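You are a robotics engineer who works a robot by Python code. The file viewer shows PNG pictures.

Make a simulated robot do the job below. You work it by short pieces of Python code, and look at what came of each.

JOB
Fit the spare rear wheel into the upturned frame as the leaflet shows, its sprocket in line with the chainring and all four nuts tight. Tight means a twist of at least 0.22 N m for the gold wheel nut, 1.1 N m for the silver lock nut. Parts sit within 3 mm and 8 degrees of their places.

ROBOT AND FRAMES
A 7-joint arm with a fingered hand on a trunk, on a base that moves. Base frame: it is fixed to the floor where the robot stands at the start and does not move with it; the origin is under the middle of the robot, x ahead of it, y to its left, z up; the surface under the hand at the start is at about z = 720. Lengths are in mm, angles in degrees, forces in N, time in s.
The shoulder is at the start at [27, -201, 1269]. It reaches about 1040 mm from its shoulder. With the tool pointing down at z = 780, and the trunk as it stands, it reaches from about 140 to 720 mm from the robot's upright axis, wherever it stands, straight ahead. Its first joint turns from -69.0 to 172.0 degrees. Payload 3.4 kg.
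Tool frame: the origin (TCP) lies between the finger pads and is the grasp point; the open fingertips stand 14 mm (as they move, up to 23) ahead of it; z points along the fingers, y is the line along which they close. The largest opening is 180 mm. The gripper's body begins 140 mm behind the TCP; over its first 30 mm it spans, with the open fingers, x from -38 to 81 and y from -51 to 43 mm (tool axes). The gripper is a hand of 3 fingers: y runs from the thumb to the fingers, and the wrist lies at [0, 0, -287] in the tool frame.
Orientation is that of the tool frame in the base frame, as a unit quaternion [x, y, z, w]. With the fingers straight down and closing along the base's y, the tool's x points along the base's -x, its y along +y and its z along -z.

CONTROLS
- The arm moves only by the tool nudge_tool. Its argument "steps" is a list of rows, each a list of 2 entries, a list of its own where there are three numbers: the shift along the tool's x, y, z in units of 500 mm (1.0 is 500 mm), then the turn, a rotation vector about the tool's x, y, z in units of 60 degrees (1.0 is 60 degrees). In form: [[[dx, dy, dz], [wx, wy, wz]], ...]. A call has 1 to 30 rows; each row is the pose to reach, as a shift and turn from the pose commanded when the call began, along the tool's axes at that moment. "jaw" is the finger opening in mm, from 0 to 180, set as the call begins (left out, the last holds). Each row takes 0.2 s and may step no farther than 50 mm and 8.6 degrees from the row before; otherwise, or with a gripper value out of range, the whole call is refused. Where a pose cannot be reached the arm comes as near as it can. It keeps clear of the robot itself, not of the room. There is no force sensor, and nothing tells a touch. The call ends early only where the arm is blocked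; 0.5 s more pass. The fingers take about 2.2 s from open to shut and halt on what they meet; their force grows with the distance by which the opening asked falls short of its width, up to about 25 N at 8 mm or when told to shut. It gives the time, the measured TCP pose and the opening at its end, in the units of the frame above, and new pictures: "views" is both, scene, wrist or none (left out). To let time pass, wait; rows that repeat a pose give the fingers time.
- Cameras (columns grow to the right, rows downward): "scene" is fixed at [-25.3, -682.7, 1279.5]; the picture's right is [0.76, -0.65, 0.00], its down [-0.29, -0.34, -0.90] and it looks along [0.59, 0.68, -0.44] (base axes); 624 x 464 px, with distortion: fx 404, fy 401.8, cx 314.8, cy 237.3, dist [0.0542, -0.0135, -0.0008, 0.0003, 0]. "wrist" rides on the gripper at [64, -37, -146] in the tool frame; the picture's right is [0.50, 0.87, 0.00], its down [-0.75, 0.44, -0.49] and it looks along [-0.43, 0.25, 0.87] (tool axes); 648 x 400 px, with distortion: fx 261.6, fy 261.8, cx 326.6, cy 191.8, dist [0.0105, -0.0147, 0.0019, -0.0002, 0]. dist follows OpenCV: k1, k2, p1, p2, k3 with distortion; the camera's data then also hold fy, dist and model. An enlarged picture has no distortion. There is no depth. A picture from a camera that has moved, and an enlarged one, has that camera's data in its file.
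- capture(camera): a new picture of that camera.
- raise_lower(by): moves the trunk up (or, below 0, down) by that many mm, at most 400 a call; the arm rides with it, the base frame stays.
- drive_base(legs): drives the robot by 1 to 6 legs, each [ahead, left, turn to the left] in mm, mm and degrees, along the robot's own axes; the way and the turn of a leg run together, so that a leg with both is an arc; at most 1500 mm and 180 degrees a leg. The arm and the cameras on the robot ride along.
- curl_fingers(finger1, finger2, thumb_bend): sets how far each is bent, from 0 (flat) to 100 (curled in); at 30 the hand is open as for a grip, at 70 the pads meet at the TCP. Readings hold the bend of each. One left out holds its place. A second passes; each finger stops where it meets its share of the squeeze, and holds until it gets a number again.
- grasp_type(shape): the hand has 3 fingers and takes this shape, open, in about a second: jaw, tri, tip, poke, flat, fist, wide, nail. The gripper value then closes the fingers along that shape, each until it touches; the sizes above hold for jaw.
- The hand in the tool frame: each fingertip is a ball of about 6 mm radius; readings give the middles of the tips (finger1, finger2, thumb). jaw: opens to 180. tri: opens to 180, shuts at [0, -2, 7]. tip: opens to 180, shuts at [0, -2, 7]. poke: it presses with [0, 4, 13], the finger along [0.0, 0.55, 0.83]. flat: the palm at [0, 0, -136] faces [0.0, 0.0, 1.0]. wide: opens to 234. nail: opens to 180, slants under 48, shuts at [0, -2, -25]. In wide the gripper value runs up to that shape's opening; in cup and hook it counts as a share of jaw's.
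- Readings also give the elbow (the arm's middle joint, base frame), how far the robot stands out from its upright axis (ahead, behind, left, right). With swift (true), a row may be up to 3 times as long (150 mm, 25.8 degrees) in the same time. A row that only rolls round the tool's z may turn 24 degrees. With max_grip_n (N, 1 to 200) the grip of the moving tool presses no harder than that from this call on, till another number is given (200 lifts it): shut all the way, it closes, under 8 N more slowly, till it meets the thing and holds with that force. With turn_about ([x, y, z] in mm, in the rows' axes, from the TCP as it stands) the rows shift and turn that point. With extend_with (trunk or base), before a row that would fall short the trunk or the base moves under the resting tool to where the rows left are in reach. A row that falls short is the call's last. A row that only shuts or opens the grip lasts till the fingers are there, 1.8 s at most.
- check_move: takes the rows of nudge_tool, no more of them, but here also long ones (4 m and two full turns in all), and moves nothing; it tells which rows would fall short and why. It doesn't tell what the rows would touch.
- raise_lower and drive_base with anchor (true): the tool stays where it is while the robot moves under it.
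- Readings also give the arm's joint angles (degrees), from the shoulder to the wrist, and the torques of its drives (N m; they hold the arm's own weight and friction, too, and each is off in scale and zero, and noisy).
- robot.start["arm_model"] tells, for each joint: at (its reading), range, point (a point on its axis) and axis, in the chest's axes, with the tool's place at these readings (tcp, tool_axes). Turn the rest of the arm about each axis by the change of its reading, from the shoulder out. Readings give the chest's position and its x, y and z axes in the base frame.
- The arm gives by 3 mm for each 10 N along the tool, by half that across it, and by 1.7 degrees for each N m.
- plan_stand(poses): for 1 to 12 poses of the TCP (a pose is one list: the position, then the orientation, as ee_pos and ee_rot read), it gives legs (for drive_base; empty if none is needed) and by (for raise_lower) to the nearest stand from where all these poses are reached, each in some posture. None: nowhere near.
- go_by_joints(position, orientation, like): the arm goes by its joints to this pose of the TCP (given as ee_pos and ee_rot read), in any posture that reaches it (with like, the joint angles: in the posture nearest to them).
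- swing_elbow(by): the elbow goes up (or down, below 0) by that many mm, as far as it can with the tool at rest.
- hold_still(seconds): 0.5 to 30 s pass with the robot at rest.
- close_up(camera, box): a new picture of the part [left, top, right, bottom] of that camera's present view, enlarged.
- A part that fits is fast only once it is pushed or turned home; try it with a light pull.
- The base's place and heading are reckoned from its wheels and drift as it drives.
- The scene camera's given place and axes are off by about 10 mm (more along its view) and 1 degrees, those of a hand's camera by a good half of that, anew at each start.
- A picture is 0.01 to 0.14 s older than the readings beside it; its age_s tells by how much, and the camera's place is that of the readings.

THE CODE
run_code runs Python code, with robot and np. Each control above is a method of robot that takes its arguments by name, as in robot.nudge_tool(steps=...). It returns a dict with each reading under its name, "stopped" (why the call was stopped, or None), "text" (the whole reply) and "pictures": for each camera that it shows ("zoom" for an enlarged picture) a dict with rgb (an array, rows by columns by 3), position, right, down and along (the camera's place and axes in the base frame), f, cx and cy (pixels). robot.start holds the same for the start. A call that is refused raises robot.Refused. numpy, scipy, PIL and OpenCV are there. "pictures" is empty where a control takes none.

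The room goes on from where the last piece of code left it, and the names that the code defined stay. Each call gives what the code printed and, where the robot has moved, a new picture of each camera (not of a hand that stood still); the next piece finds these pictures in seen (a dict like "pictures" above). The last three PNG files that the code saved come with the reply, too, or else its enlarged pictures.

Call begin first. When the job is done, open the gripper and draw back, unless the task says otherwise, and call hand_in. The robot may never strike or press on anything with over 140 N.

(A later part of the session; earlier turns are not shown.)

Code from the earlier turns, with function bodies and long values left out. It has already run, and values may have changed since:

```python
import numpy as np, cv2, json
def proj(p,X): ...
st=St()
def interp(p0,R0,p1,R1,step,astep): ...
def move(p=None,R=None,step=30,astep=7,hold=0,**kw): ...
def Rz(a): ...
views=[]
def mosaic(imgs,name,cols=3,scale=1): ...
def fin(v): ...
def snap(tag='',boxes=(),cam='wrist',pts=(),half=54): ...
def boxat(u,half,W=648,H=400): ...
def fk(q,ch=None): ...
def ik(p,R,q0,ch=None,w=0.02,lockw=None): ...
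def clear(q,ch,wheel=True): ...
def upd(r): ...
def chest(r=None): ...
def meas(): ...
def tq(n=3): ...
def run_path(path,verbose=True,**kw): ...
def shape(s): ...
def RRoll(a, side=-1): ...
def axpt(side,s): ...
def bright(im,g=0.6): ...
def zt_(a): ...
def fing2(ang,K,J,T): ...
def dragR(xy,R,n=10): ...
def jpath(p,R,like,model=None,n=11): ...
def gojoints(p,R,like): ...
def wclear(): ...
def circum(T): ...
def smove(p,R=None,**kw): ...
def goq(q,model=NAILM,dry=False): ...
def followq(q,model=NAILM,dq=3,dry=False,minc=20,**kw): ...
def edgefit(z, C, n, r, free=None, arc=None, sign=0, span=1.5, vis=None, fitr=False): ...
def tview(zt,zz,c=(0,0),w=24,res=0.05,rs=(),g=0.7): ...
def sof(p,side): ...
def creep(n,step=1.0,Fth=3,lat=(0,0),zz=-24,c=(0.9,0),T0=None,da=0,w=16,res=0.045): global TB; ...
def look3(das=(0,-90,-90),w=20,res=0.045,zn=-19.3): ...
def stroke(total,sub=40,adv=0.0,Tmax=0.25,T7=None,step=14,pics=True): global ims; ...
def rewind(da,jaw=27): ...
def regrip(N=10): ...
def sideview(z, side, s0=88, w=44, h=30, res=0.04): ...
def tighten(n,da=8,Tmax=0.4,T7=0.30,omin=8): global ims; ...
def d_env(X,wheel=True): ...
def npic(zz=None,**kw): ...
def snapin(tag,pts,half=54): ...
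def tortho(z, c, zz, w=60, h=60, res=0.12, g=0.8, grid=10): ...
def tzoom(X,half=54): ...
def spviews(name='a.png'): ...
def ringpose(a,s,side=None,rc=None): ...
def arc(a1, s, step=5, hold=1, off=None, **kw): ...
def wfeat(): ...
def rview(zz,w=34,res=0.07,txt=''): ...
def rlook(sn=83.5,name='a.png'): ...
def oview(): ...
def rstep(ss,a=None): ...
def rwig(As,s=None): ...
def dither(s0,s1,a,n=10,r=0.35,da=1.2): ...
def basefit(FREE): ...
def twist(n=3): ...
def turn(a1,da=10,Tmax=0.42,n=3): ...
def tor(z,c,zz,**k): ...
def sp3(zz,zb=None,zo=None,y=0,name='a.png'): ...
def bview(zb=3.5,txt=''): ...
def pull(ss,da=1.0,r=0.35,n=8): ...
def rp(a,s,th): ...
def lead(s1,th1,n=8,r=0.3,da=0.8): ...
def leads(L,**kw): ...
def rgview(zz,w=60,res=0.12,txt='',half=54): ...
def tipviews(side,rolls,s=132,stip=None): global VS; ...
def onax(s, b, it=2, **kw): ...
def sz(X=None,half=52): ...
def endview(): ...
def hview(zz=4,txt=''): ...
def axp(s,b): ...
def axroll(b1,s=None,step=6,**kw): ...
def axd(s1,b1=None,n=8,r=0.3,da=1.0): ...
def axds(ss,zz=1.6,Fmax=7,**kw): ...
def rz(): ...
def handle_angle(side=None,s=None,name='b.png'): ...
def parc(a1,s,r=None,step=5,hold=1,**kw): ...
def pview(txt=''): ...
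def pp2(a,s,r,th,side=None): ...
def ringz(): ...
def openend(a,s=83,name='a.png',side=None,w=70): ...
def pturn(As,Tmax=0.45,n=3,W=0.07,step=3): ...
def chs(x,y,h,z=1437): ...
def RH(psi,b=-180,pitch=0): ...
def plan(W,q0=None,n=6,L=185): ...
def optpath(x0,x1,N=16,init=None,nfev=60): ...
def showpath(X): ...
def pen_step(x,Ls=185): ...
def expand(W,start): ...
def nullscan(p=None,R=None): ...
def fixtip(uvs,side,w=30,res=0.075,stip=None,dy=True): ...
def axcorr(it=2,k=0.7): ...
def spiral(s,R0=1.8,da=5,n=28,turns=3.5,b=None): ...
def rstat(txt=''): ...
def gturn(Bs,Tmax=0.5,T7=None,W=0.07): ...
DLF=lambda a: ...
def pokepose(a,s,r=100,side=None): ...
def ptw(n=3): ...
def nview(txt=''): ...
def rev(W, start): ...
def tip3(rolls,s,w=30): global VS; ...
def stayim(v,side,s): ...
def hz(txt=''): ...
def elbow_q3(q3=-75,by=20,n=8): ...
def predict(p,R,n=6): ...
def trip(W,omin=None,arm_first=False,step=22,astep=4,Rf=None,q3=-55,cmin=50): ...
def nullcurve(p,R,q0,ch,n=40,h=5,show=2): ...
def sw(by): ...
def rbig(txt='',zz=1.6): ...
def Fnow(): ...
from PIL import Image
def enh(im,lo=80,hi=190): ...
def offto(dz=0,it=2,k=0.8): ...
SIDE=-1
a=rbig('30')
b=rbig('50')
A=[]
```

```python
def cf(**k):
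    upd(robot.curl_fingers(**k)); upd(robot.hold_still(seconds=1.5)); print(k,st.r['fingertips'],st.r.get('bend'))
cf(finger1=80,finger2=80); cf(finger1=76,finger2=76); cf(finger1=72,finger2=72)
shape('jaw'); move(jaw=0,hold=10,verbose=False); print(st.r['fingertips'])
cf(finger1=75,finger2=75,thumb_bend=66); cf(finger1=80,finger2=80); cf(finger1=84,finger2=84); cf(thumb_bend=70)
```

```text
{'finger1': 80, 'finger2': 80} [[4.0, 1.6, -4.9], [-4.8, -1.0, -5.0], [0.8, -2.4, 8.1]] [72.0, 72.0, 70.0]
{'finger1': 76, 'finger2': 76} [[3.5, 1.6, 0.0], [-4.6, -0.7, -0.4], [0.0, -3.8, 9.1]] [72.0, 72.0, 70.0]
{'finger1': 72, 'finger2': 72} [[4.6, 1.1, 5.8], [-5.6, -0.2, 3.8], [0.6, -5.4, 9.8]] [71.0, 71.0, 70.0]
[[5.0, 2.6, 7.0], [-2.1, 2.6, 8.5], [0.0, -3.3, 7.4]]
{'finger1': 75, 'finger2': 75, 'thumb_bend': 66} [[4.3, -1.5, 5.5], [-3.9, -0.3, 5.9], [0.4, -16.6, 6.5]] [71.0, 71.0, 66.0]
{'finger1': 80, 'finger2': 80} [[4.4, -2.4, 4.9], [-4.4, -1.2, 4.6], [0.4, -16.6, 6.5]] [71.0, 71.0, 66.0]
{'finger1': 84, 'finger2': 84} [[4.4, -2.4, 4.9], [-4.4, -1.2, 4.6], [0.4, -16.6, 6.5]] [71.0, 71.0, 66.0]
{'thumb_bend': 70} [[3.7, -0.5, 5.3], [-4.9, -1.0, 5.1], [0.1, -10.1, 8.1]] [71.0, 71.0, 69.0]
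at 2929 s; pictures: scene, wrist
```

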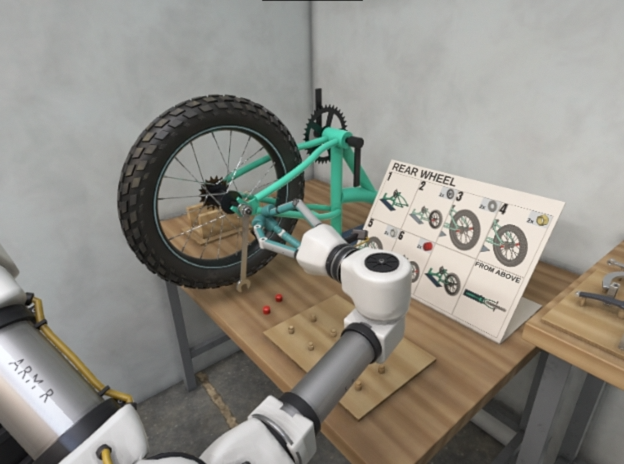

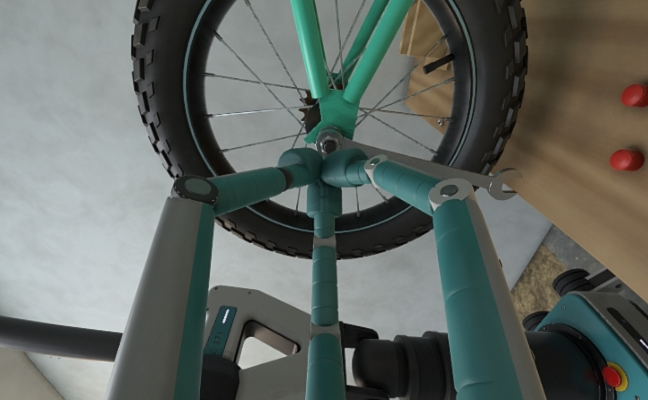

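```python
shape('jaw'); shape('poke'); print(st.r['fingertips'])
print(robot.start['arm_model'] if 0 else [j['range'] for j in robot.start['arm_model']['joints']] if 'joints' in robot.start['arm_model'] else robot.start['arm_model'])
```

```text
[[11.6, 6.5, -40.6], [-11.8, 5.8, -41.0], [-0.3, 3.4, 7.6]]
{'at': [101.66, 30.45, -80.55, 100.99, -78.39, 102.61, 162.56], 'range': [[-66.0, 170.0], [-23.0, 147.0], [-147.0, 147.0], [2.0, 144.0], [-164.0, 164.0], [-115.0, 115.0], [-172.0, 172.0]], 'point': [[16.0, -122.0, 0.9], [16.0, -196.9, 1.2], [113.4, -255.3, 21.8], [355.3, -364.4, 78.2], [417.2, -269.2, 110.7], [423.1, -24.1, 162.3], [424.7, -24.4, 107.3]], 'axis': [[-0.0001, -1.0, 0.0032], [0.2052, -0.0032, -0.9787], [0.8437, -0.5063, 0.1785], [-0.2839, -0.1385, 0.9488], [0.2864, 0.9321, 0.2217], [-0.9535, 0.3, -0.0294], [0.0292, -0.0054, -0.9996]], 'slides': [False, False, False, False, False, False, False], 'tcp': [431.5, -25.7, -124.8], 'tool_axes': [[-0.9996, 0.0003, -0.0292], [0.0005, 1.0, -0.0054], [0.0292, -0.0054, -0.9996]]}
at 2932 s; pictures: scene, wrist
```

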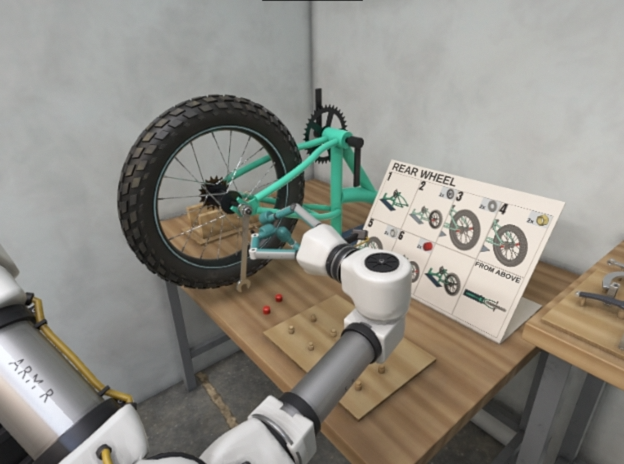

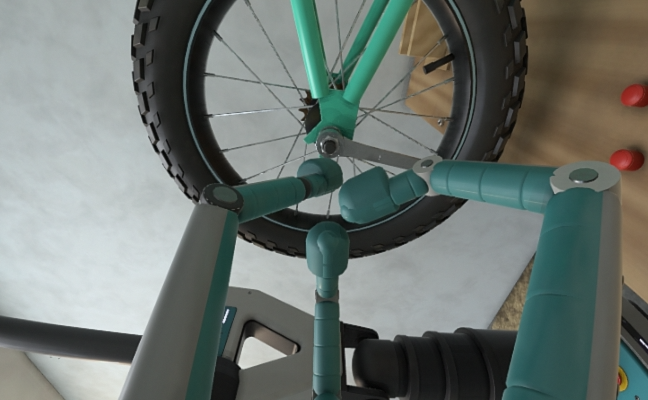

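```python
ZN=2.5   # bar's mid-plane in the tool's z for the shallow notch
def DLF(a): return float(np.interp(a,[-55,-25,290,320],[25,0,0,-25]))
def pokepose(a,s,r=100,side=None):
    side=SIDE if side is None else side; R0=RRoll(a+180,side); R=R0@Rz(DLF(a))
    return axpt(side,s)+R0@np.array([r,-6,0])-R@np.array([0,3.0,ZN])+st.off,R
def circle_scan(q0,As,s=92,r=105):
    q=q0.copy(); ch=chest()
    for a in As:
        p,R=pokepose(a,s,r); q,e=ik(p,R,q,ch); c=clear(q,ch); P=fk(q,ch)[2]
        if a%30==0 or a in (As[0],As[-1]): print(a,q.round(0),'e%.1f'%e,round(c[0]),c[1],'elb',np.round(P[3]))
print(nullcurve(st.p,st.R,st.q,chest(),n=20,h=5,show=2))
```

```text
[ 30  11  22  87 -79 113 -40] [  69 -230  810] 125
[ 28  16  17  87 -74 108 -41] [  55 -257  811] 129
[ 26  20  12  88 -70 103 -43] [  42 -283  816] 133
[ 25  25   7  88 -65  99 -45] [  31 -310  825] 140
[ 24  30   2  88 -60  94 -47] [  21 -336  836] 147
[ 24  35  -4  89 -55  90 -50] [  13 -361  850] 155
[ 24  40  -9  89 -50  85 -53] [   6 -384  866] 137
[ 24  44 -14  90 -45  82 -57] [   2 -405  885] 118
[ 26  51 -22  91 -38  77 -62] [  -2 -432  914] 96
[ 28  55 -28  92 -33  74 -66] [  -3 -447  935] 85
[ 30  58 -34  93 -28  72 -69] [  -3 -460  955] 76
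[ 34  61 -41  94 -24  70 -73] [  -1 -470  974] 70
[ 38  64 -48  94 -20  68 -76] [   1 -478  992] 66
[ 42  66 -55  95 -16  67 -79] [   4 -484 1008] 63
[ 47  68 -62  96 -12  66 -82] [   7 -489 1023] 62
[ 52  69 -69  97  -9  66 -85] [  10 -492 1037] 62
[ 58  70 -76  97  -6  65 -87] [  13 -495 1050] 62
[ 64  71 -84  98  -4  65 -90] [  16 -497 1062] 60
[array([ 29.7,  11.1,  21.6,  87. , -79.1, 113.5, -40.1]), array([ 28.7,  13.4,  19. ,  87.1, -76.7, 110.9, -40.7]), array([ 27.8,  15.7,  16.5,  87.2, -74.3, 108.4, -41.3]), array([ 27. ,  18. ,  14. ,  87.4, -71.9, 105.9, -42.1]), array([ 26.3,  20.4,  11.5,  87.5, -69.6, 103.4, -43. ]), array([ 25.7,  22.8,   9. ,  87.7, -67.2, 101. , -44. ]), array([ 25.1,  25.2,   6.5,  87.9, -64.8,  98.6, -45.1]), array([ 24.6,  27.6,   4. ,  88.1, -62.4,  96.2, -46.2]), array([ 24.2,  30.1,   1.5,  88.3, -60. ,  93.9, -47.5]), array([ 23.9,  32.5,  -1. ,  88.6, -57.6,  91.7, -48.8]), array([ 23.8,  34.9,  -3.5,  88.9, -55.1,  89.5, -50.2]), array([ 23.7,  37.3,  -6.1,  89.2, -52.7,  87.4, -51.7]), array([ 23.7,  39.6,  -8.7,  89.5, -50.2,  85.4, -53.3]), array([ 23.9,  42. , -11.3,  89.8, -47.7,  83.5, -54.9]), array([ 24.2,  44.2, -14. ,  90.1, -45.2,  81.7, -56.6]), array([ 24.6,  46.5, -16.7,  90.5, -42.7,  79.9, -58.3]), array([ 25.9,  50.8, -22.3,  91.3, -37.8,  76.8, -61.9]), array([ 26.8,  52.8, -25.3,  91.7, -35.3,  75.3, -63.7]), array([ 27.9,  54.7, -28.2,  92.1, -32.9,  74. , -65.5]), array([ 29.1,  56.5, -31.3,  92.5, -30.5,  72.8, -67.4]), array([ 30.5,  58.3, -34.5,  92.9, -28.2,  71.7, -69.2]), array([ 32. ,  59.9, -37.7,  93.3, -25.9,  70.7, -71. ]), array([ 33.8,  61.4, -41. ,  93.7, -23.7,  69.9, -72.8]), array([ 35.7,  62.8, -44.3,  94.1, -21.6,  69.1, -74.5]), array([ 37.7,  64.1, -47.7,  94.5, -19.6,  68.4, -76.1]),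 array([ 39.9,  65.2, -51.2,  94.9, -17.7,  67.8, -77.7]), array([ 42.2,  66.2, -54.7,  95.2, -15.8,  67.2, -79.3]), array([ 44.7,  67.2, -58.3,  95.6, -14.1,  66.7, -80.8]), array([ 47.2,  68. , -61.9,  95.9, -12.4,  66.3, -82.2]), array([ 49.8,  68.7, -65.5,  96.2, -10.8,  66. , -83.5]), array([ 52.5,  69.4, -69.1,  96.5,  -9.3,  65.7, -84.9]), array([ 55.2,  69.9, -72.7,  96.8,  -7.8,  65.4, -86.1]), array([ 58. ,  70.4, -76.4,  97.1,  -6.4,  65.2, -87.4]), array([ 60.9,  70.8, -80. ,  97.4,  -5. ,  65. , -88.5]), array([ 63.8,  71.1, -83.7,  97.6,  -3.6,  64.8, -89.7]), array([ 66.7,  71.3, -87.3,  97.9,  -2.3,  64.7, -90.8])]
at 2932 s; pictures: none, as the robot has not moved
```

```python
st.off=np.zeros(3)
def DLF(a): return 0.
for q0 in (st.q.copy(), np.array([42.2,66.2,-54.7,95.2,-15.8,67.2,-79.3])):
    q=q0.copy(); ch=chest()
    for pp,RR in interp(st.cp,st.cR,*pokepose(90,130,105),10,5): q,e=ik(pp,RR,q,ch)
    print('---'); circle_scan(q,list(range(90,291,10))); circle_scan(q,list(range(90,-91,-10)))
```

```text
---
90 [ 28.  46. -39.  86. -36.  69. -12.] e0.0 85 (3, 'table') elb [  12. -407.  891.]
120 [ 23.  55. -43.  98. -29.  62.  13.] e0.0 89 (2, 'scam') elb [ -27. -445.  923.]
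150 [ 21.  65. -46. 110. -22.  55.  38.] e0.0 59 (2, 'scam') elb [ -49. -480.  973.]
180 [ 25.  74. -50. 118. -15.  51.  67.] e0.0 42 (2, 'scam') elb [ -55. -502. 1024.]
210 [ 35.  77. -53. 121. -11.  50. 101.] e0.0 37 (2, 'scam') elb [ -46. -509. 1052.]
240 [ 48.  74. -59. 118. -11.  51. 139.] e0.0 43 (2, 'scam') elb [ -17. -504. 1055.]
270 [ 61.  69. -67. 109. -10.  53. 172.] e0.0 65 (2, 'scam') elb [  27. -492. 1057.]
290 [ 104.   66. -119.  107.   13.   54.  172.] e0.0 73 (2, 'scam') elb [  66. -486. 1150.]
90 [ 28.  46. -39.  86. -36.  69. -12.] e0.0 85 (3, 'table') elb [  12. -407.  891.]
60 [ 34.  40. -36.  76. -41.  75. -37.] e0.0 103 (3, 'table') elb [  55. -375.  883.]
30 [ 40.  36. -32.  72. -45.  78. -61.] e0.0 115 (4, 'frame') elb [  89. -356.  888.]
0 [ 43.  34. -27.  74. -49.  80. -83.] e0.0 115 (4, 'frame') elb [ 106. -349.  896.]
-30 [  42.   34.  -21.   81.  -52.   80. -104.] e0.0 115 (4, 'frame') elb [ 105. -350.  895.]
-60 [  38.   33.  -13.   91.  -56.   80. -125.] e0.0 114 (4, 'frame') elb [  88. -350.  882.]
-90 [  31.   32.   -5.  101.  -59.   81. -149.] e0.0 114 (4, 'frame') elb [  57. -343.  857.]
---
90 [ 47.  58. -72.  90. -12.  60. -29.] e0.0 85 (3, 'table') elb [  42. -452.  971.]
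120 [ 46.  65. -78. 102.  -7.  55.  -5.] e0.0 77 (2, 'scam') elb [  10. -479. 1003.]
150 [ 49.  73. -83. 113.  -4.  51.  22.] e0.0 53 (2, 'scam') elb [ -16. -500. 1041.]
180 [ 55.  79. -85. 121.  -2.  49.  55.] e0.0 40 (2, 'scam') elb [ -35. -512. 1075.]
210 [ 63.  80. -86. 123.  -2.  48.  92.] e0.0 37 (2, 'scam') elb [ -35. -515. 1093.]
240 [ 73.  77. -87. 119.  -2.  49. 129.] e0.0 43 (2, 'scam') elb [ -11. -511. 1098.]
270 [ 81.  72. -92. 111.   0.  52. 162.] e0.0 59 (2, 'scam') elb [  30. -499. 1101.]
290 [ 104.   66. -119.  107.   13.   54.  172.] e0.0 73 (2, 'scam') elb [  66. -486. 1150.]
90 [ 47.  58. -72.  90. -12.  60. -29.] e0.0 85 (3, 'table') elb [  42. -452.  971.]
60 [ 49.  51. -67.  81. -17.  65. -52.] e0.0 103 (3, 'table') elb [  74. -427.  956.]
30 [ 52.  47. -61.  76. -21.  68. -74.] e0.0 115 (4, 'frame') elb [  98. -410.  955.]
0 [ 53.  46. -54.  77. -26.  69. -96.] e0.0 115 (4, 'frame') elb [ 106. -407.  960.]
-30 [  51.   48.  -46.   84.  -31.   68. -117.] e0.0 115 (4, 'frame') elb [  97. -415.  961.]
-60 [  45.   50.  -37.   94.  -35.   66. -139.] e0.0 114 (4, 'frame') elb [  71. -427.  954.]
-90 [  35.   51.  -25.  104.  -39.   65. -163.] e0.0 102 (2, 'scam') elb [  33. -433.  934.]
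at 2932 s; pictures: none, as the robot has not moved
```

```python
def DLF(a): return float(np.interp(a,[235,295],[0,-35]))
def parc(a1,s,r=None,step=5,hold=1,**kw):
    r=st.rr if r is None else r
    n=max(1,int(np.ceil(abs(a1-st.a)/step)),int(np.ceil(abs(s-st.s)/8))); path=[]
    for i in range(1,n+1):
        f=i/n; path.append(pokepose(st.a+(a1-st.a)*f,st.s+(s-st.s)*f,st.rr+(r-st.rr)*f))
    run_path(path+[path[-1]]*hold,verbose=False,**kw); st.a=a1; st.s=s; st.rr=r
    if st.fail: raise RuntimeError('fell short')
st.off=np.array([1.0,0,2.0])
smove(*pokepose(30,135,105),step=15,astep=5,hold=1); st.a,st.s,st.rr=30,135,105
for a in (0,-45,-90): parc(a,130,step=7); print(a,st.q.round(0),clear(st.q,chest()))
FREE=[]
for a in range(-75,196,15):
    parc(a,125,step=5,hold=2); f=wfeat(); f['err']=meas()[0]-st.cp; FREE.append(f); c=clear(st.q,chest())
    print(a,st.q.round(0),round(c[0]),c[1],f['T'][4:].round(2),f['err'].round(1))
    if c[0]<45: break
```

```text
t=2934 p [447.8 -68.4 925.3] err [-1.6 -0.3 -1.7] werr [-0.16, -0.08, 0.22] open 0.4 q [ 39.7  38.  -29.7  69.9 -44.3  82.6 -61.9]
  clear 134 (3, 'table') elbow [  83. -368.  896.]
0 [ 42.  36. -25.  72. -48.  83. -84.] (np.float64(144.68402925972046), (4, 'leaf'))
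-45 [  41.   36.  -15.   84.  -53.   84. -115.] (np.float64(148.14347130636708), (4, 'frame'))
-90 [  31.   33.   -2.   99.  -57.   85. -149.] (np.float64(146.19532676003917), (4, 'frame'))
-75 [  35.   34.   -6.   94.  -56.   84. -137.] 142 (4, 'frame') [ 0.5 -0.6  0.3] [-0.6  1.1 -3.4]
-60 [  38.   35.  -11.   89.  -54.   84. -126.] 142 (4, 'frame') [ 0.5 -0.5  0.3] [ 1.3  0.7 -2.2]
-45 [  40.   35.  -15.   85.  -53.   83. -115.] 142 (4, 'frame') [ 0.6 -0.5  0.3] [-1.1  1.9 -1.9]
-30 [  42.   35.  -18.   79.  -52.   83. -105.] 143 (4, 'frame') [ 0.6 -0.4  0.3] [ 0.   0.8 -1.6]
-15 [ 43.  35. -22.  75. -50.  83. -94.] 143 (4, 'frame') [ 0.6 -0.3  0.3] [ 0.2  1.5 -1.7]
0 [ 43.  36. -25.  72. -48.  83. -84.] 144 (4, 'leaf') [ 0.6 -0.2  0.3] [-0.2  1.3 -1.3]
15 [ 42.  36. -28.  70. -47.  83. -73.] 141 (4, 'leaf') [ 0.6 -0.2  0.3] [ 1.8  1.3 -2.1]
30 [ 40.  37. -30.  71. -45.  82. -62.] 134 (3, 'table') [ 0.6 -0.2  0.3] [-1.4  1.2 -1.6]
45 [ 37.  39. -32.  72. -43.  80. -50.] 122 (3, 'table') [ 0.6 -0.1  0.3] [-1.1 -0.3 -1.7]
60 [ 34.  42. -34.  75. -40.  78. -38.] 108 (4, 'table') [ 0.6 -0.1  0.3] [-1.8 -0.6 -2.3]
75 [ 30.  45. -35.  79. -38.  76. -25.] 97 (4, 'table') [ 0.5 -0.   0.3] [-0.8 -2.  -1.1]
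90 [ 28.  49. -38.  84. -34.  72. -13.] 90 (4, 'table') [0.5 0.1 0.3] [ 0.5 -1.1 -1.8]
105 [ 25.  54. -40.  90. -31.  69.  -1.] 93 (4, 'table') [0.4 0.  0.3] [ 0.5 -0.5 -1.6]
120 [ 22.  58. -41.  96. -27.  66.  12.] 78 (2, 'scam') [0.4 0.  0.3] [-0.6 -1.6 -2.5]
135 [ 19.  64. -42. 103. -23.  62.  24.] 62 (2, 'scam') [0.4 0.1 0.3] [-1.8 -1.  -1.8]
150 [ 19.  69. -43. 108. -20.  59.  37.] 50 (2, 'scam') [0.3 0.1 0.3] [-0.6 -1.3 -0.4]
165 [ 20.  74. -45. 113. -16.  57.  50.] 42 (2, 'scam') [0.3 0.1 0.3] [ 0.1 -0.9 -1.1]
at 2967 s; pictures: scene, wrist
```

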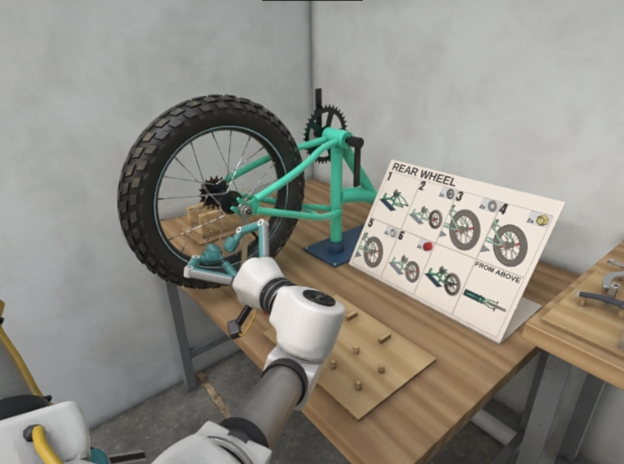

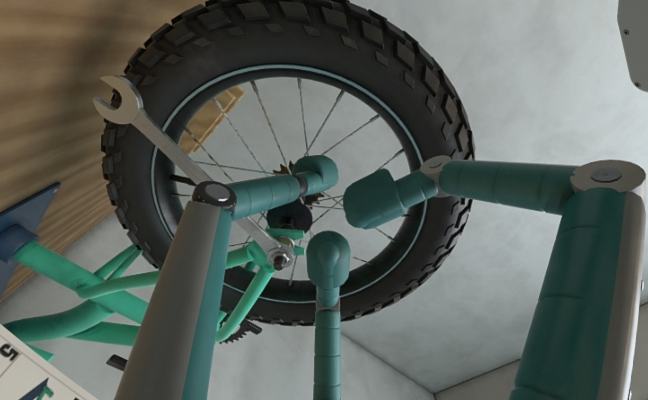

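```python
for a in range(180,301,15):
    parc(min(a,297),118,step=5,hold=2); f=wfeat(); f['err']=meas()[0]-st.cp; FREE.append(f); c=clear(st.q,chest())
    print(a,st.q.round(0),round(c[0]),c[1],f['T'][4:].round(2),f['err'].round(1))
    if c[0]<25 or st.q[6]>166: break
def gfeat(R,axs,j):
    g=np.array([0,0,-1.]); return np.r_[1,[axs[j]@np.cross(R[:,i],g) for i in range(3)]]
def gfit(FREE):
    C=[]
    for j in (4,5,6):
        X=np.array([gfeat(f['R'],f['axs'],j) for f in FREE]); y=np.array([f['T'][j] for f in FREE])
        c=np.linalg.lstsq(np.r_[X,np.diag([0,.05,.05,.02])],np.r_[y,np.zeros(4)],rcond=None)[0]; C.append(c); print(j,c.round(2),(y-X@c).std().round(3))
    return np.array(C)
GC=gfit(FREE)
```

```text
180 [ 22.  76. -46. 118. -13.  54.  65.] 37 (2, 'scam') [0.2 0.1 0.3] [-0.7  0.1 -1.1]
195 [ 26.  79. -48. 120. -11.  53.  82.] 34 (2, 'scam') [0.2 0.1 0.3] [-2.  -0.  -3.2]
210 [ 31.  79. -49. 120. -10.  53. 101.] 34 (2, 'scam') [0.2 0.1 0.3] [-0.1  0.8 -3.3]
225 [ 37.  78. -51. 119. -11.  54. 120.] 35 (2, 'scam') [0.4 0.  0.3] [-1.4  1.4 -2.5]
240 [ 43.  76. -52. 117. -12.  54. 136.] 37 (2, 'scam') [0.4 0.  0.3] [-1.6  0.8 -1.6]
255 [ 48.  73. -54. 112. -13.  56. 147.] 45 (2, 'scam') [ 0.5 -0.1  0.4] [-1.   0.6 -1.3]
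270 [ 53.  69. -56. 107. -15.  58. 155.] 58 (2, 'scam') [ 0.5 -0.1  0.3] [-0.6  0.6 -2.3]
285 [ 57.  66. -59. 102. -15.  59. 163.] 72 (2, 'scam') [ 0.5 -0.2  0.3] [-1.4  0.7 -1.8]
300 [ 60.  63. -61.  98. -16.  60. 168.] 85 (2, 'scam') [ 0.5 -0.2  0.3] [-2.3  2.1 -2. ]
4 [ 0.1  0.3  0.1 -0.5] 0.028
5 [-0.2  0.3 -0.2 -0.8] 0.033
6 [ 0.3 -0.  -0.   0.1] 0.017
at 2982 s; pictures: scene, wrist
```

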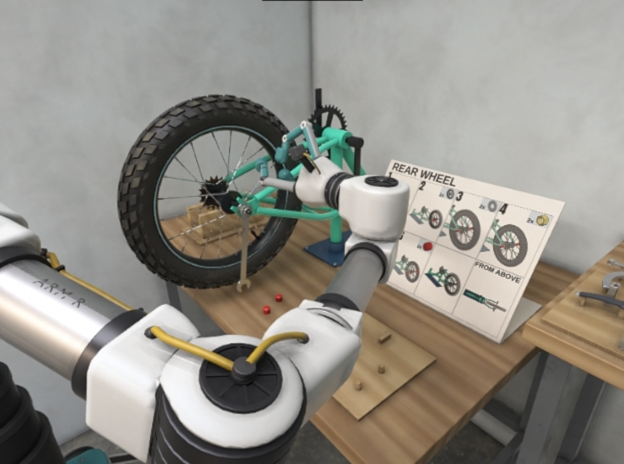

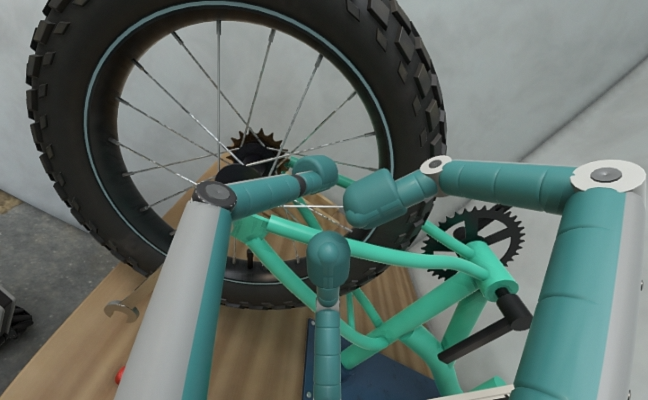

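```python
parc(200,125,step=7); parc(84,125,step=7,hold=2); print(st.q.round(0))
handle_angle(s=93,name='b.png')
openend(101,93.5,'a.png')
```

```text
[ 29.  47. -38.  82. -35.  73. -18.]
shift per mm deeper [0.1 0.5]
shift per mm deeper [ 0.6 -0.6]
at 2990 s; pictures: scene, wrist, b.png, a.png
```

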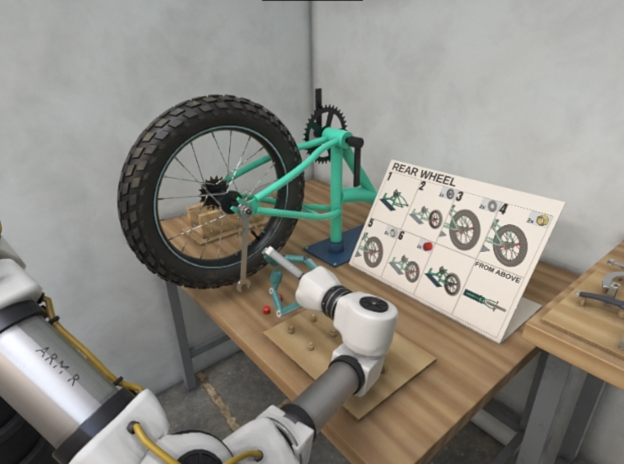

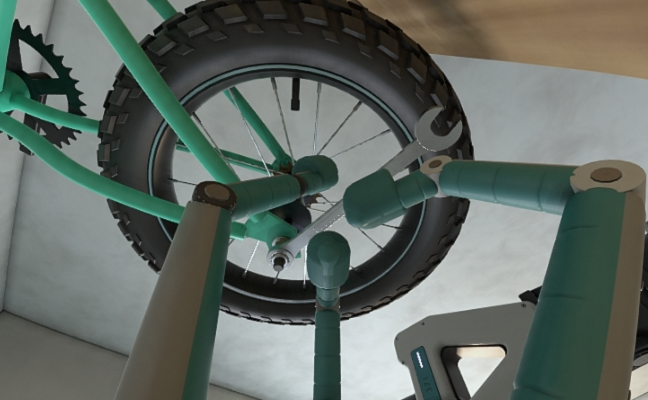

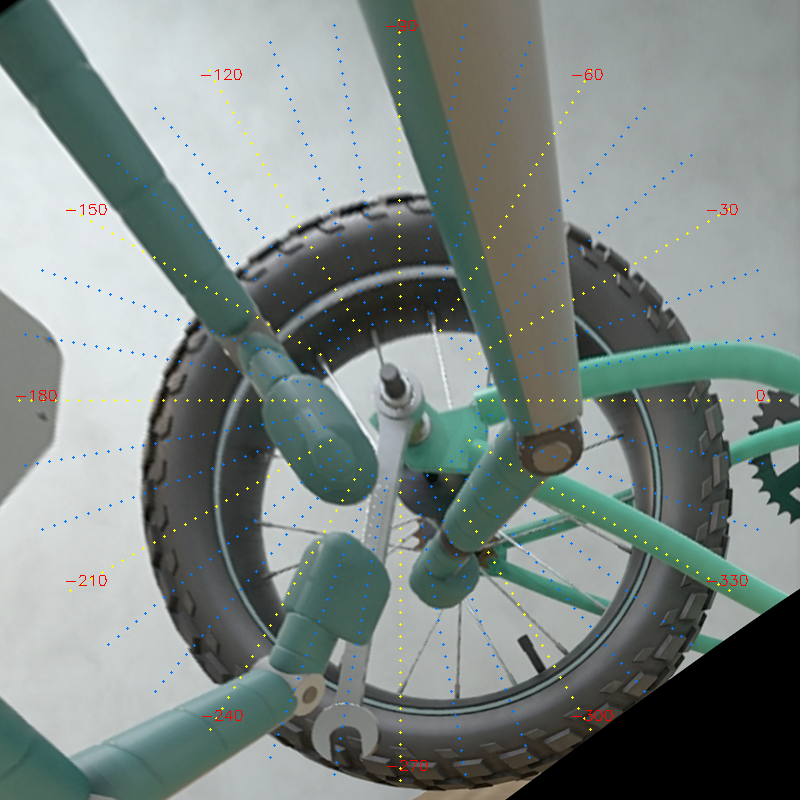

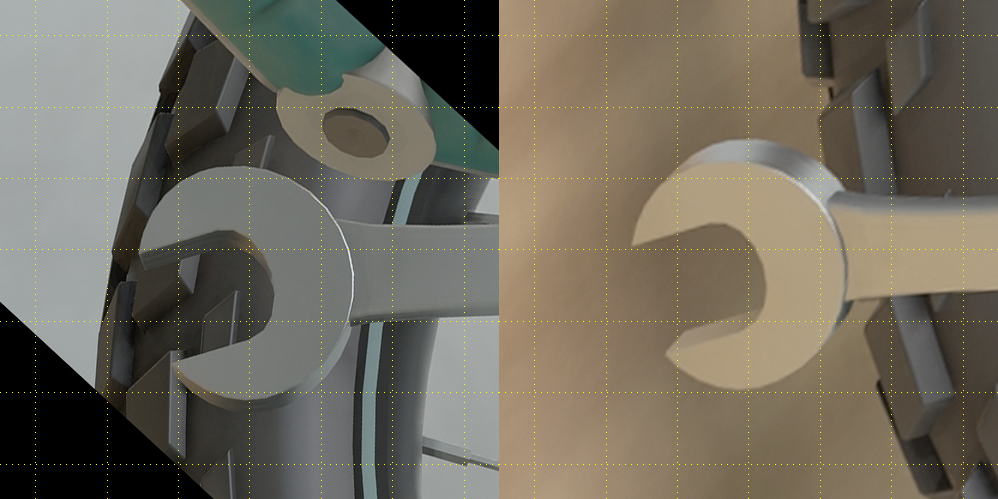

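```python
def ptw(n=2):
    T=tq(n)[4:]; pp,RR,pts,axs=fk(st.q,chest())
    T=T-np.array([gfeat(st.R,axs,j)@GC[j-4] for j in (4,5,6)])
    r=(pp+RR@np.array([0,3,5.])-pts[5])/1000; R0=RR@Rz(-DLF(st.a))
    A=np.array([[axs[j]@np.cross(r,R0[:,0]),axs[j]@np.cross(r,R0[:,1]),axs[j]@R0[:,2]] for j in (4,5,6)])
    Fx,Fy,M=np.linalg.solve(A,T); gw=0.07*float(np.cross(-RRoll(st.a,SIDE)[:,0],[0,0,-1])@RRoll(st.a,SIDE)[:,2])
    return st.rr/1000*Fy+gw,Fx,Fy,M
def notchv(txt='',w=400):
    im=tortho(robot.close_up(camera='wrist',box=[230,100,430,300])['pictures']['zoom'],(-25,8),ZN-4.5,120,60,120/w,0.7,10); cv2.putText(im,txt,(40,im.shape[0]-8),0,0.5,(255,255,0),2); return im
def nutv(w=400,h=250,s=88):
    X=axpt(SIDE,s); u=proj(fin(dict(p=st.p,R=st.R,pic=robot.capture(camera='wrist')['pictures']['wrist'],cam='wrist',z=[]))['c'] if 0 else snap('n')['c'],X); views.pop()
    z=robot.close_up(camera='wrist',box=[int(round(x)) for x in boxat(u,26)])['pictures']['zoom']
    return cv2.resize(bright(z['rgb'],0.7),(w,h),interpolation=cv2.INTER_AREA)
def triple(txt):
    a=notchv(txt); b=nutv(); 
    if SIDE<0: c=cv2.resize(sz(axpt(SIDE,88),16),(400,294),interpolation=cv2.INTER_AREA); return np.vstack([a,b,c])
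    return np.vstack([a,b])
parc(88,92); A=[triple('88')]; parc(94.5,92,step=2,hold=2); print(np.round(ptw(),2),(meas()[0]-st.cp+st.off).round(1)); A.append(triple('94.5'))
cf(finger1=81,finger2=81); A.append(triple('c1')); cf(finger1=81,finger2=81); A.append(triple('c2')); print(np.round(ptw(),2))
mosaic(A,'a.png',4,1)
```

```text
[-0.  -0.  -0.1 -0. ] [ 0.4 -0.9  0.7]
{'finger1': 81, 'finger2': 81} [[4.7, 0.7, -18.5], [-4.0, 0.8, -19.7], [0.1, -0.7, 7.8]] [74.0, 74.0, 70.0]
{'finger1': 81, 'finger2': 81} [[5.2, 0.3, -7.4], [-4.4, -0.4, -7.3], [-0.2, -1.9, 7.7]] [72.0, 73.0, 70.0]
[-0.   0.1  0.  -0. ]
at 2999 s; pictures: scene, wrist, a.png
```

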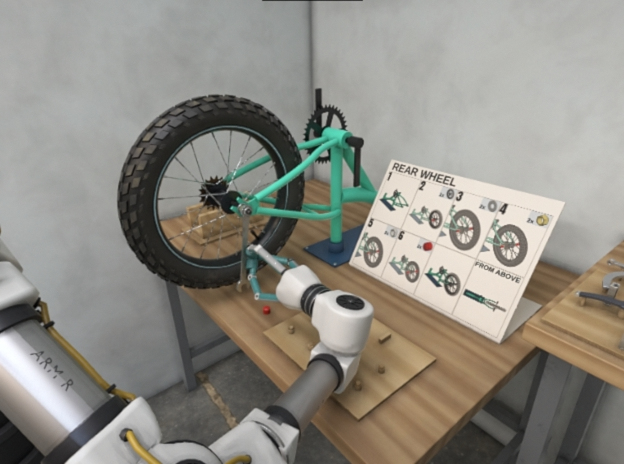

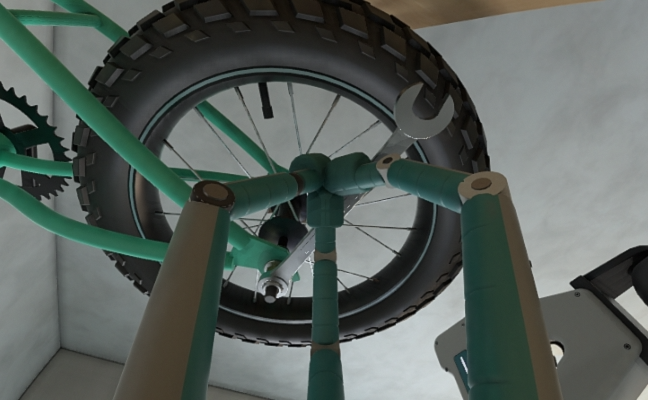

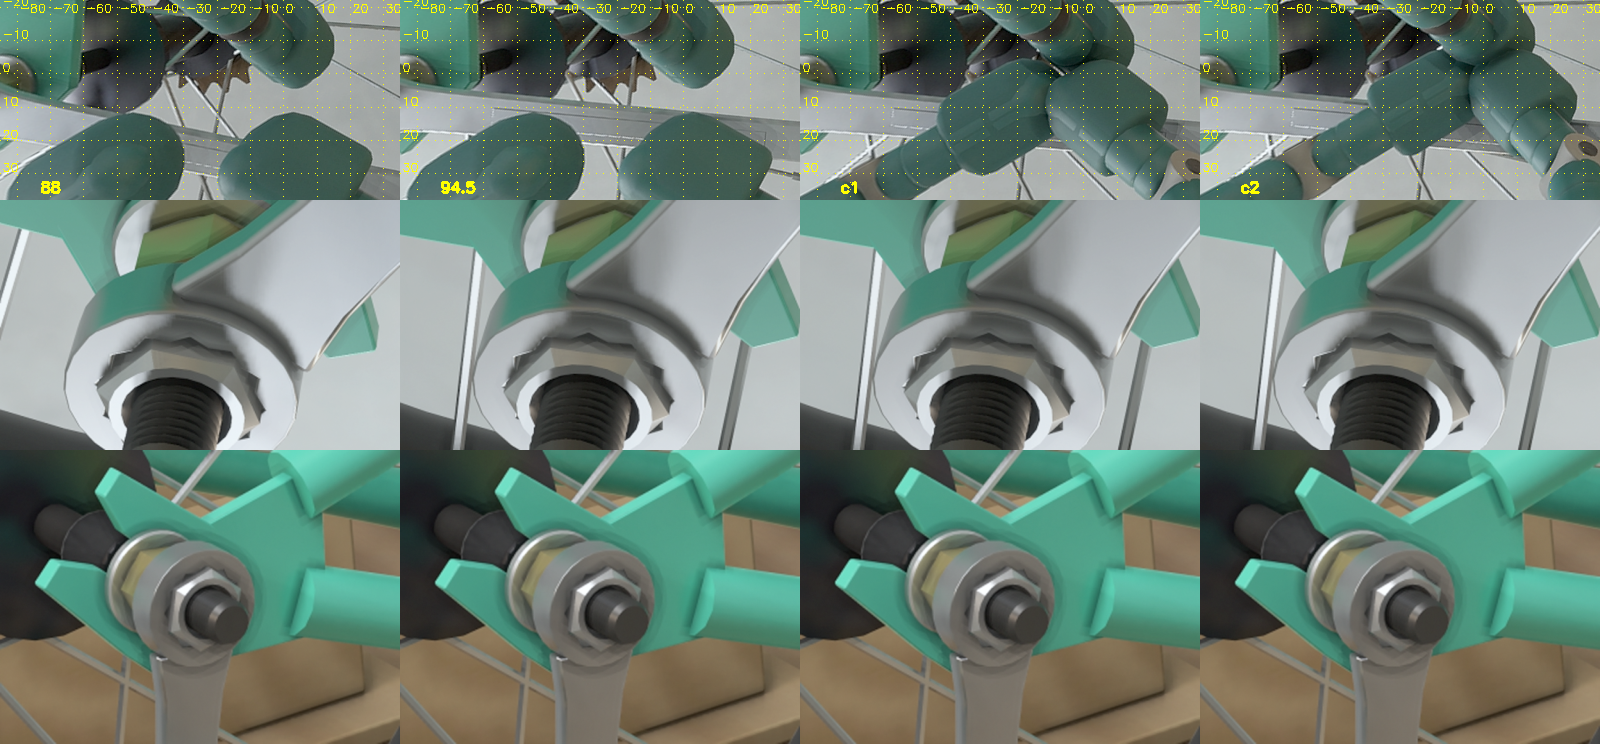

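```python
def prun(As,Tmax=0.6,step=3,n=2,ss=None,name='a.png',pics=4):
    A=[]; out=[]; k=set(np.unique(np.linspace(0,len(As)-1,min(pics,len(As))).round().astype(int)))
    for i,a in enumerate(As):
        parc(a,st.s if ss is None else ss[i],step=step,hold=1); t=ptw(n); c=clear(st.q,chest()); tp=np.array(st.r['fingertips'])
        print('a %.0f T %.2f Fx %.1f Fy %.1f M %.2f s %.1f q7 %.0f clr %.0f'%(a,t[0],t[1],t[2],t[3],sof(st.p,SIDE)-ZN,st.q[6],c[0]),'th',tp[2],'fz',tp[:2,2])
        stop=t[0]>Tmax or c[0]<22 or abs(t[1])>5
        if i in k or stop: A.append(triple('a%.0f T%.2f'%(a,t[0])))
        if stop: break
    mosaic(A[-4:],name,min(4,len(A)),1); return t
prun([99,103,107,111,116,122,130],ss=[91.5]*7)
```

```text
a 99 T -0.01 Fx -0.1 Fy -0.0 M 0.01 s 92.4 q7 -4 clr 87 th [-0.2 -1.9  7.7] fz [-7.4 -7.3]
a 103 T -0.01 Fx 0.2 Fy 0.1 M -0.00 s 92.6 q7 -1 clr 89 th [ 0.8 -1.8  8.8] fz [-7.4 -7.3]
a 107 T 0.01 Fx 0.1 Fy 0.3 M 0.01 s 93.3 q7 2 clr 89 th [ 0.8 -1.8  8.8] fz [-7.4 -7.3]
a 111 T -0.00 Fx 0.2 Fy 0.2 M -0.02 s 92.6 q7 6 clr 90 th [ 0.8 -1.8  8.8] fz [-7.4 -7.3]
a 116 T 0.16 Fx 0.5 Fy 1.8 M 0.00 s 93.4 q7 10 clr 93 th [-0.2 -3.5  9. ] fz [-7.2 -7.5]
a 122 T 0.19 Fx 0.4 Fy 2.2 M -0.02 s 91.6 q7 15 clr 87 th [-0.2 -3.5  9. ] fz [-7.2 -7.5]
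a 130 T 0.16 Fx 0.6 Fy 2.0 M 0.01 s 91.5 q7 22 clr 79 th [-0.2 -3.5  9. ] fz [-7.2 -7.5]
at 3009 s; pictures: scene, wrist, a.png
```

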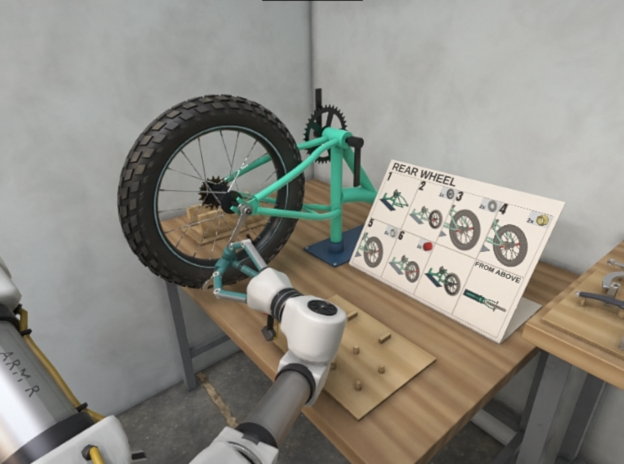

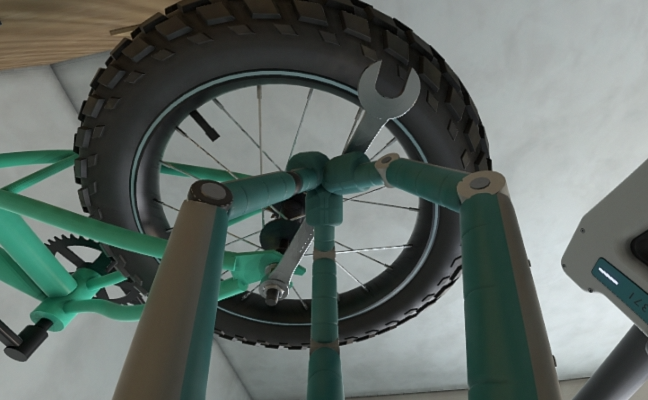

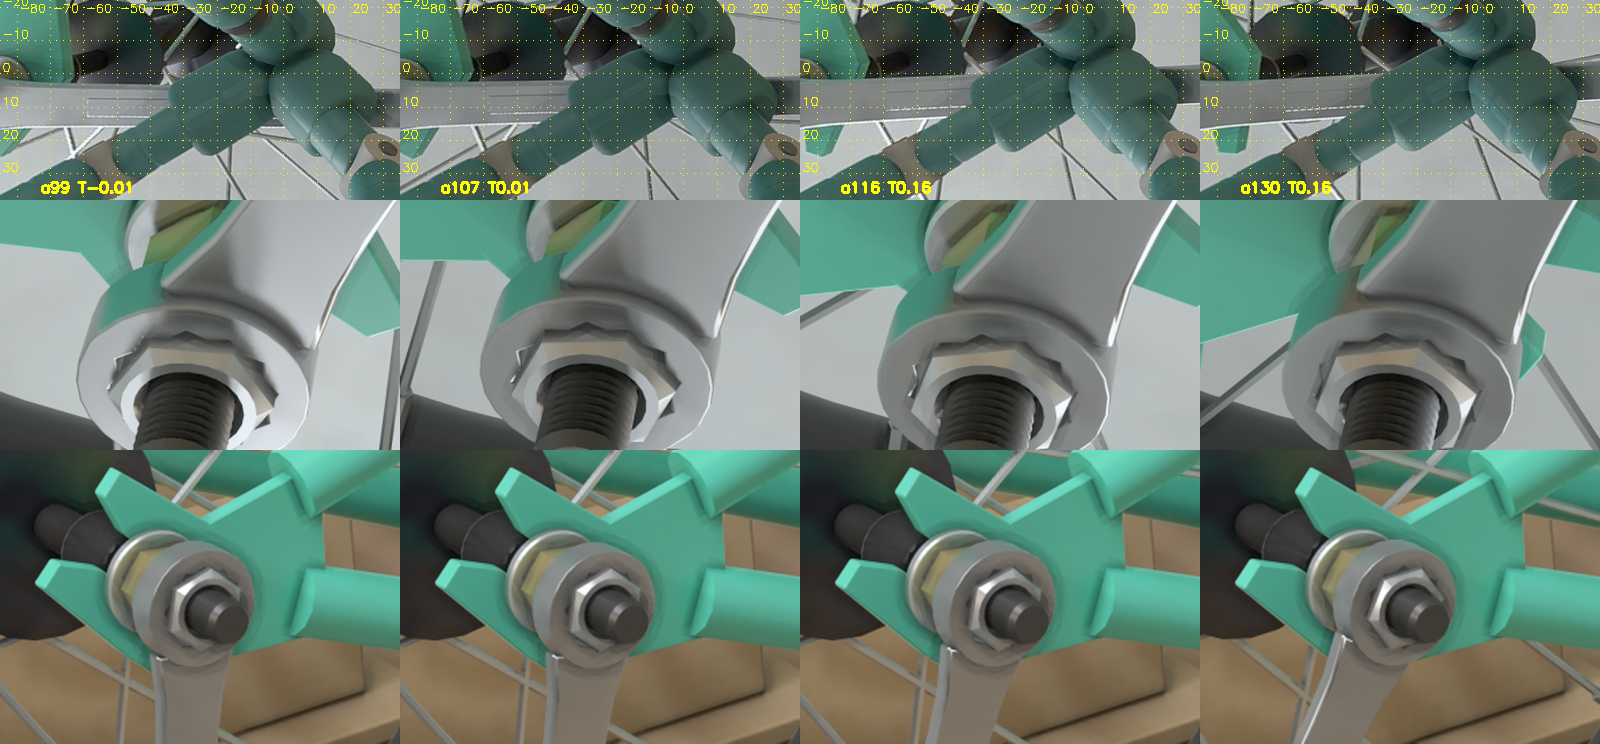

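```python
openend(127,93.5,'a.png')
Image.fromarray(sz(st.p,26)).save('b.png')
```

```text
shift per mm deeper [-0.   0.3]
shift per mm deeper [ 0.3 -0.7]
at 3009 s; pictures: a.png, b.png
```

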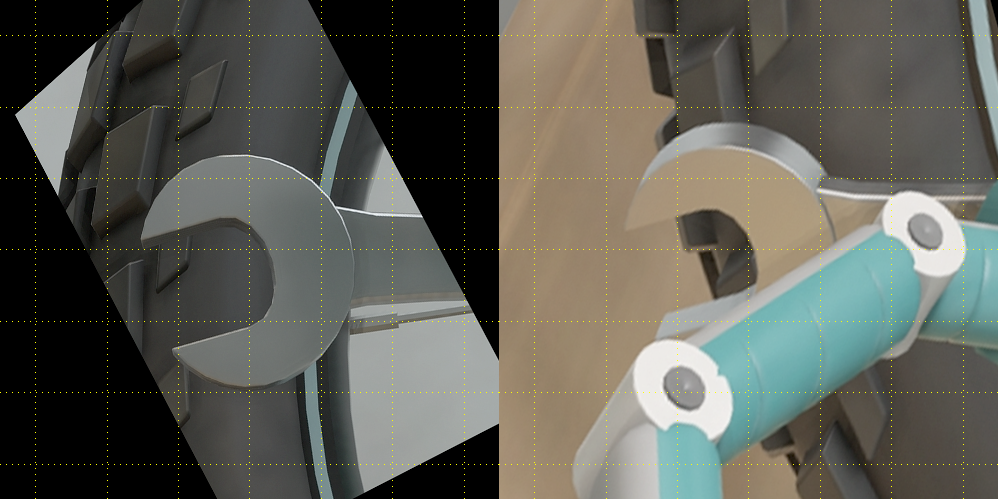

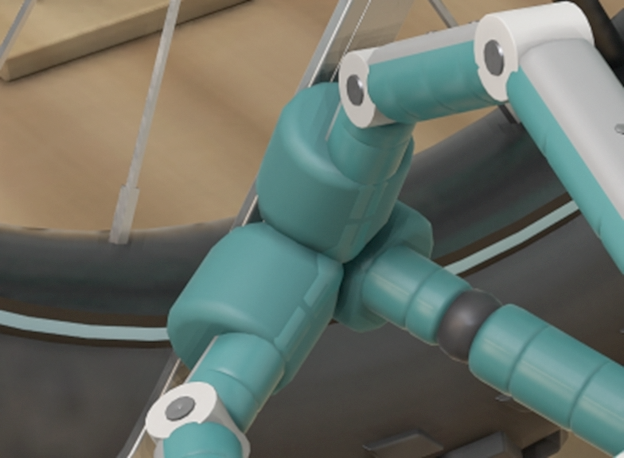

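```python
prun([145,160,175,190,205,220],step=4,ss=[91.5,91.5,91.3,91.2,91.1,91])
```

```text
a 145 T 0.23 Fx -0.1 Fy 2.8 M -0.00 s 92.6 q7 34 clr 64 th [-0.2 -3.5  9. ] fz [-7.2 -7.5]
a 160 T 0.21 Fx -0.4 Fy 2.7 M 0.01 s 91.4 q7 48 clr 52 th [-0.1 -5.6  8.6] fz [-7.  -7.5]
a 175 T 0.21 Fx 0.3 Fy 2.6 M 0.02 s 91.1 q7 62 clr 44 th [-0.1 -5.6  8.6] fz [-7.2 -7.5]
a 190 T 0.26 Fx -0.3 Fy 3.1 M -0.00 s 90.6 q7 78 clr 40 th [-0.1 -5.6  8.6] fz [-7.2 -7.5]
a 205 T 0.23 Fx -0.1 Fy 2.8 M 0.03 s 92.2 q7 96 clr 38 th [-0.1 -5.6  8.6] fz [-7.2 -7.5]
a 220 T 0.21 Fx 0.6 Fy 2.5 M 0.02 s 90.7 q7 114 clr 39 th [-0.1 -5.6  8.6] fz [-7.2 -7.5]
at 3020 s; pictures: scene, wrist, a.png
```

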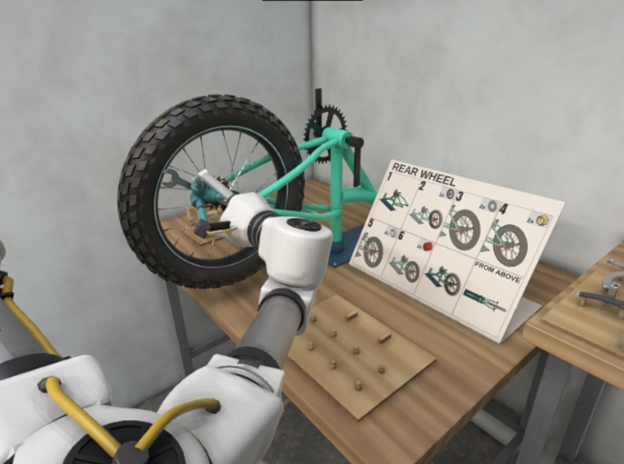

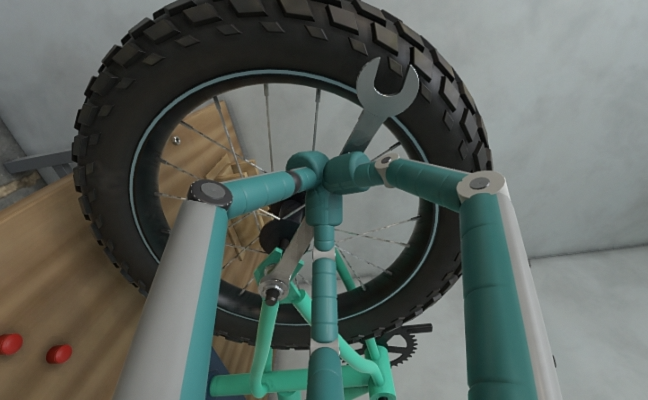

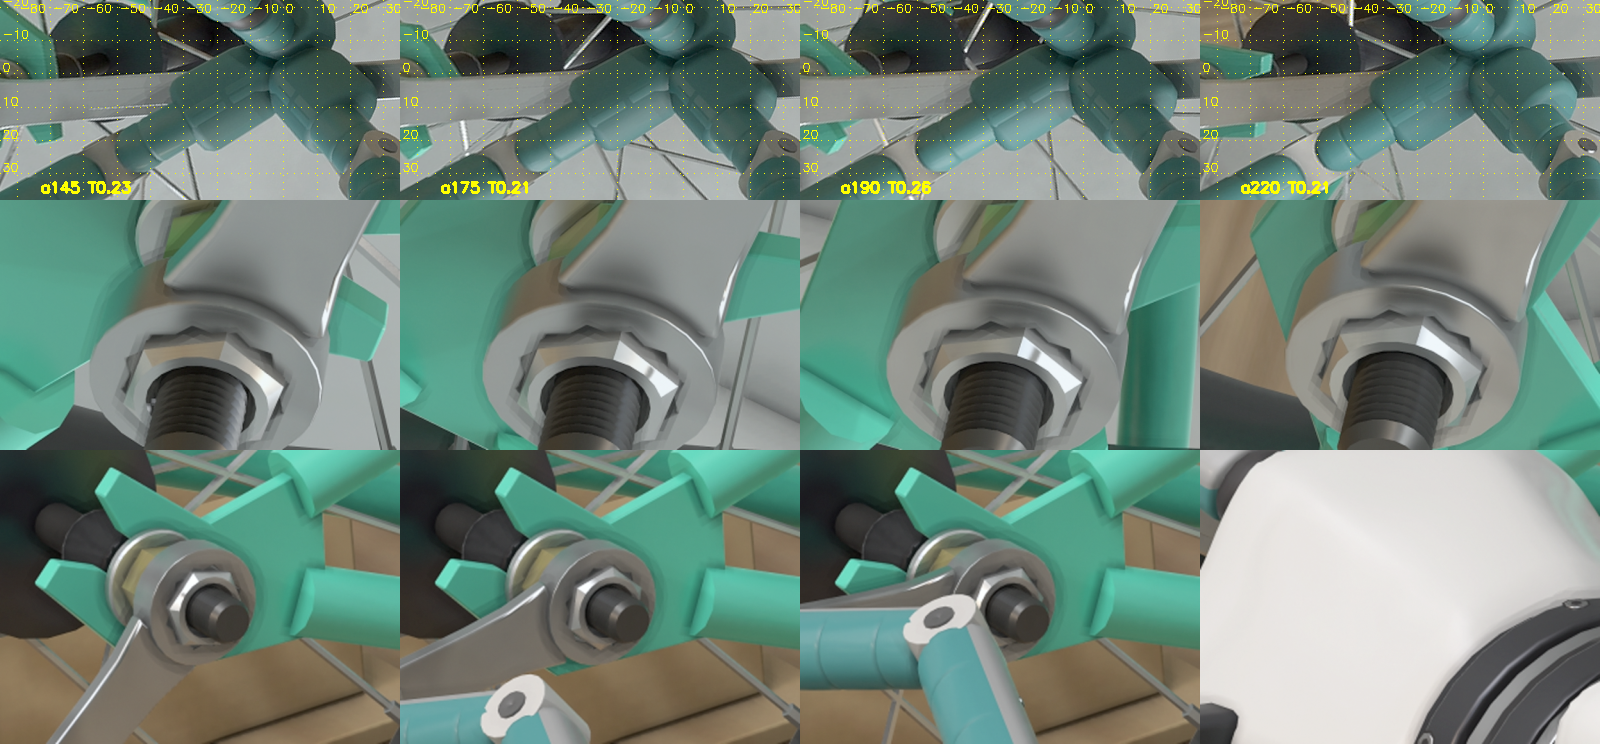

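```python
prun([235,250,262,274,286,296],step=3,ss=[91,91,91,91.3,91.6,92])
```

```text
a 235 T 0.25 Fx -0.3 Fy 2.8 M 0.03 s 91.8 q7 134 clr 43 th [-0.1 -5.6  8.6] fz [-7.2 -7.5]
a 250 T 0.28 Fx -0.3 Fy 2.9 M 0.00 s 91.5 q7 144 clr 50 th [-0.1 -5.6  8.6] fz [-7.2 -7.5]
a 262 T 0.25 Fx -1.2 Fy 2.4 M 0.02 s 91.3 q7 151 clr 59 th [-0.1 -5.6  8.6] fz [-7.2 -7.5]
a 274 T 0.25 Fx -1.0 Fy 2.4 M -0.01 s 90.9 q7 157 clr 71 th [-0.1 -5.6  8.6] fz [-7.2 -7.5]
a 286 T 0.23 Fx 0.0 Fy 2.0 M 0.01 s 91.4 q7 163 clr 84 th [-0.1 -5.6  8.6] fz [-7.2 -7.5]
a 296 T 0.23 Fx 0.3 Fy 1.9 M 0.01 s 91.2 q7 167 clr 95 th [-0.1 -4.6  9.7] fz [-6.6 -7.5]
at 3031 s; pictures: scene, wrist, a.png
```

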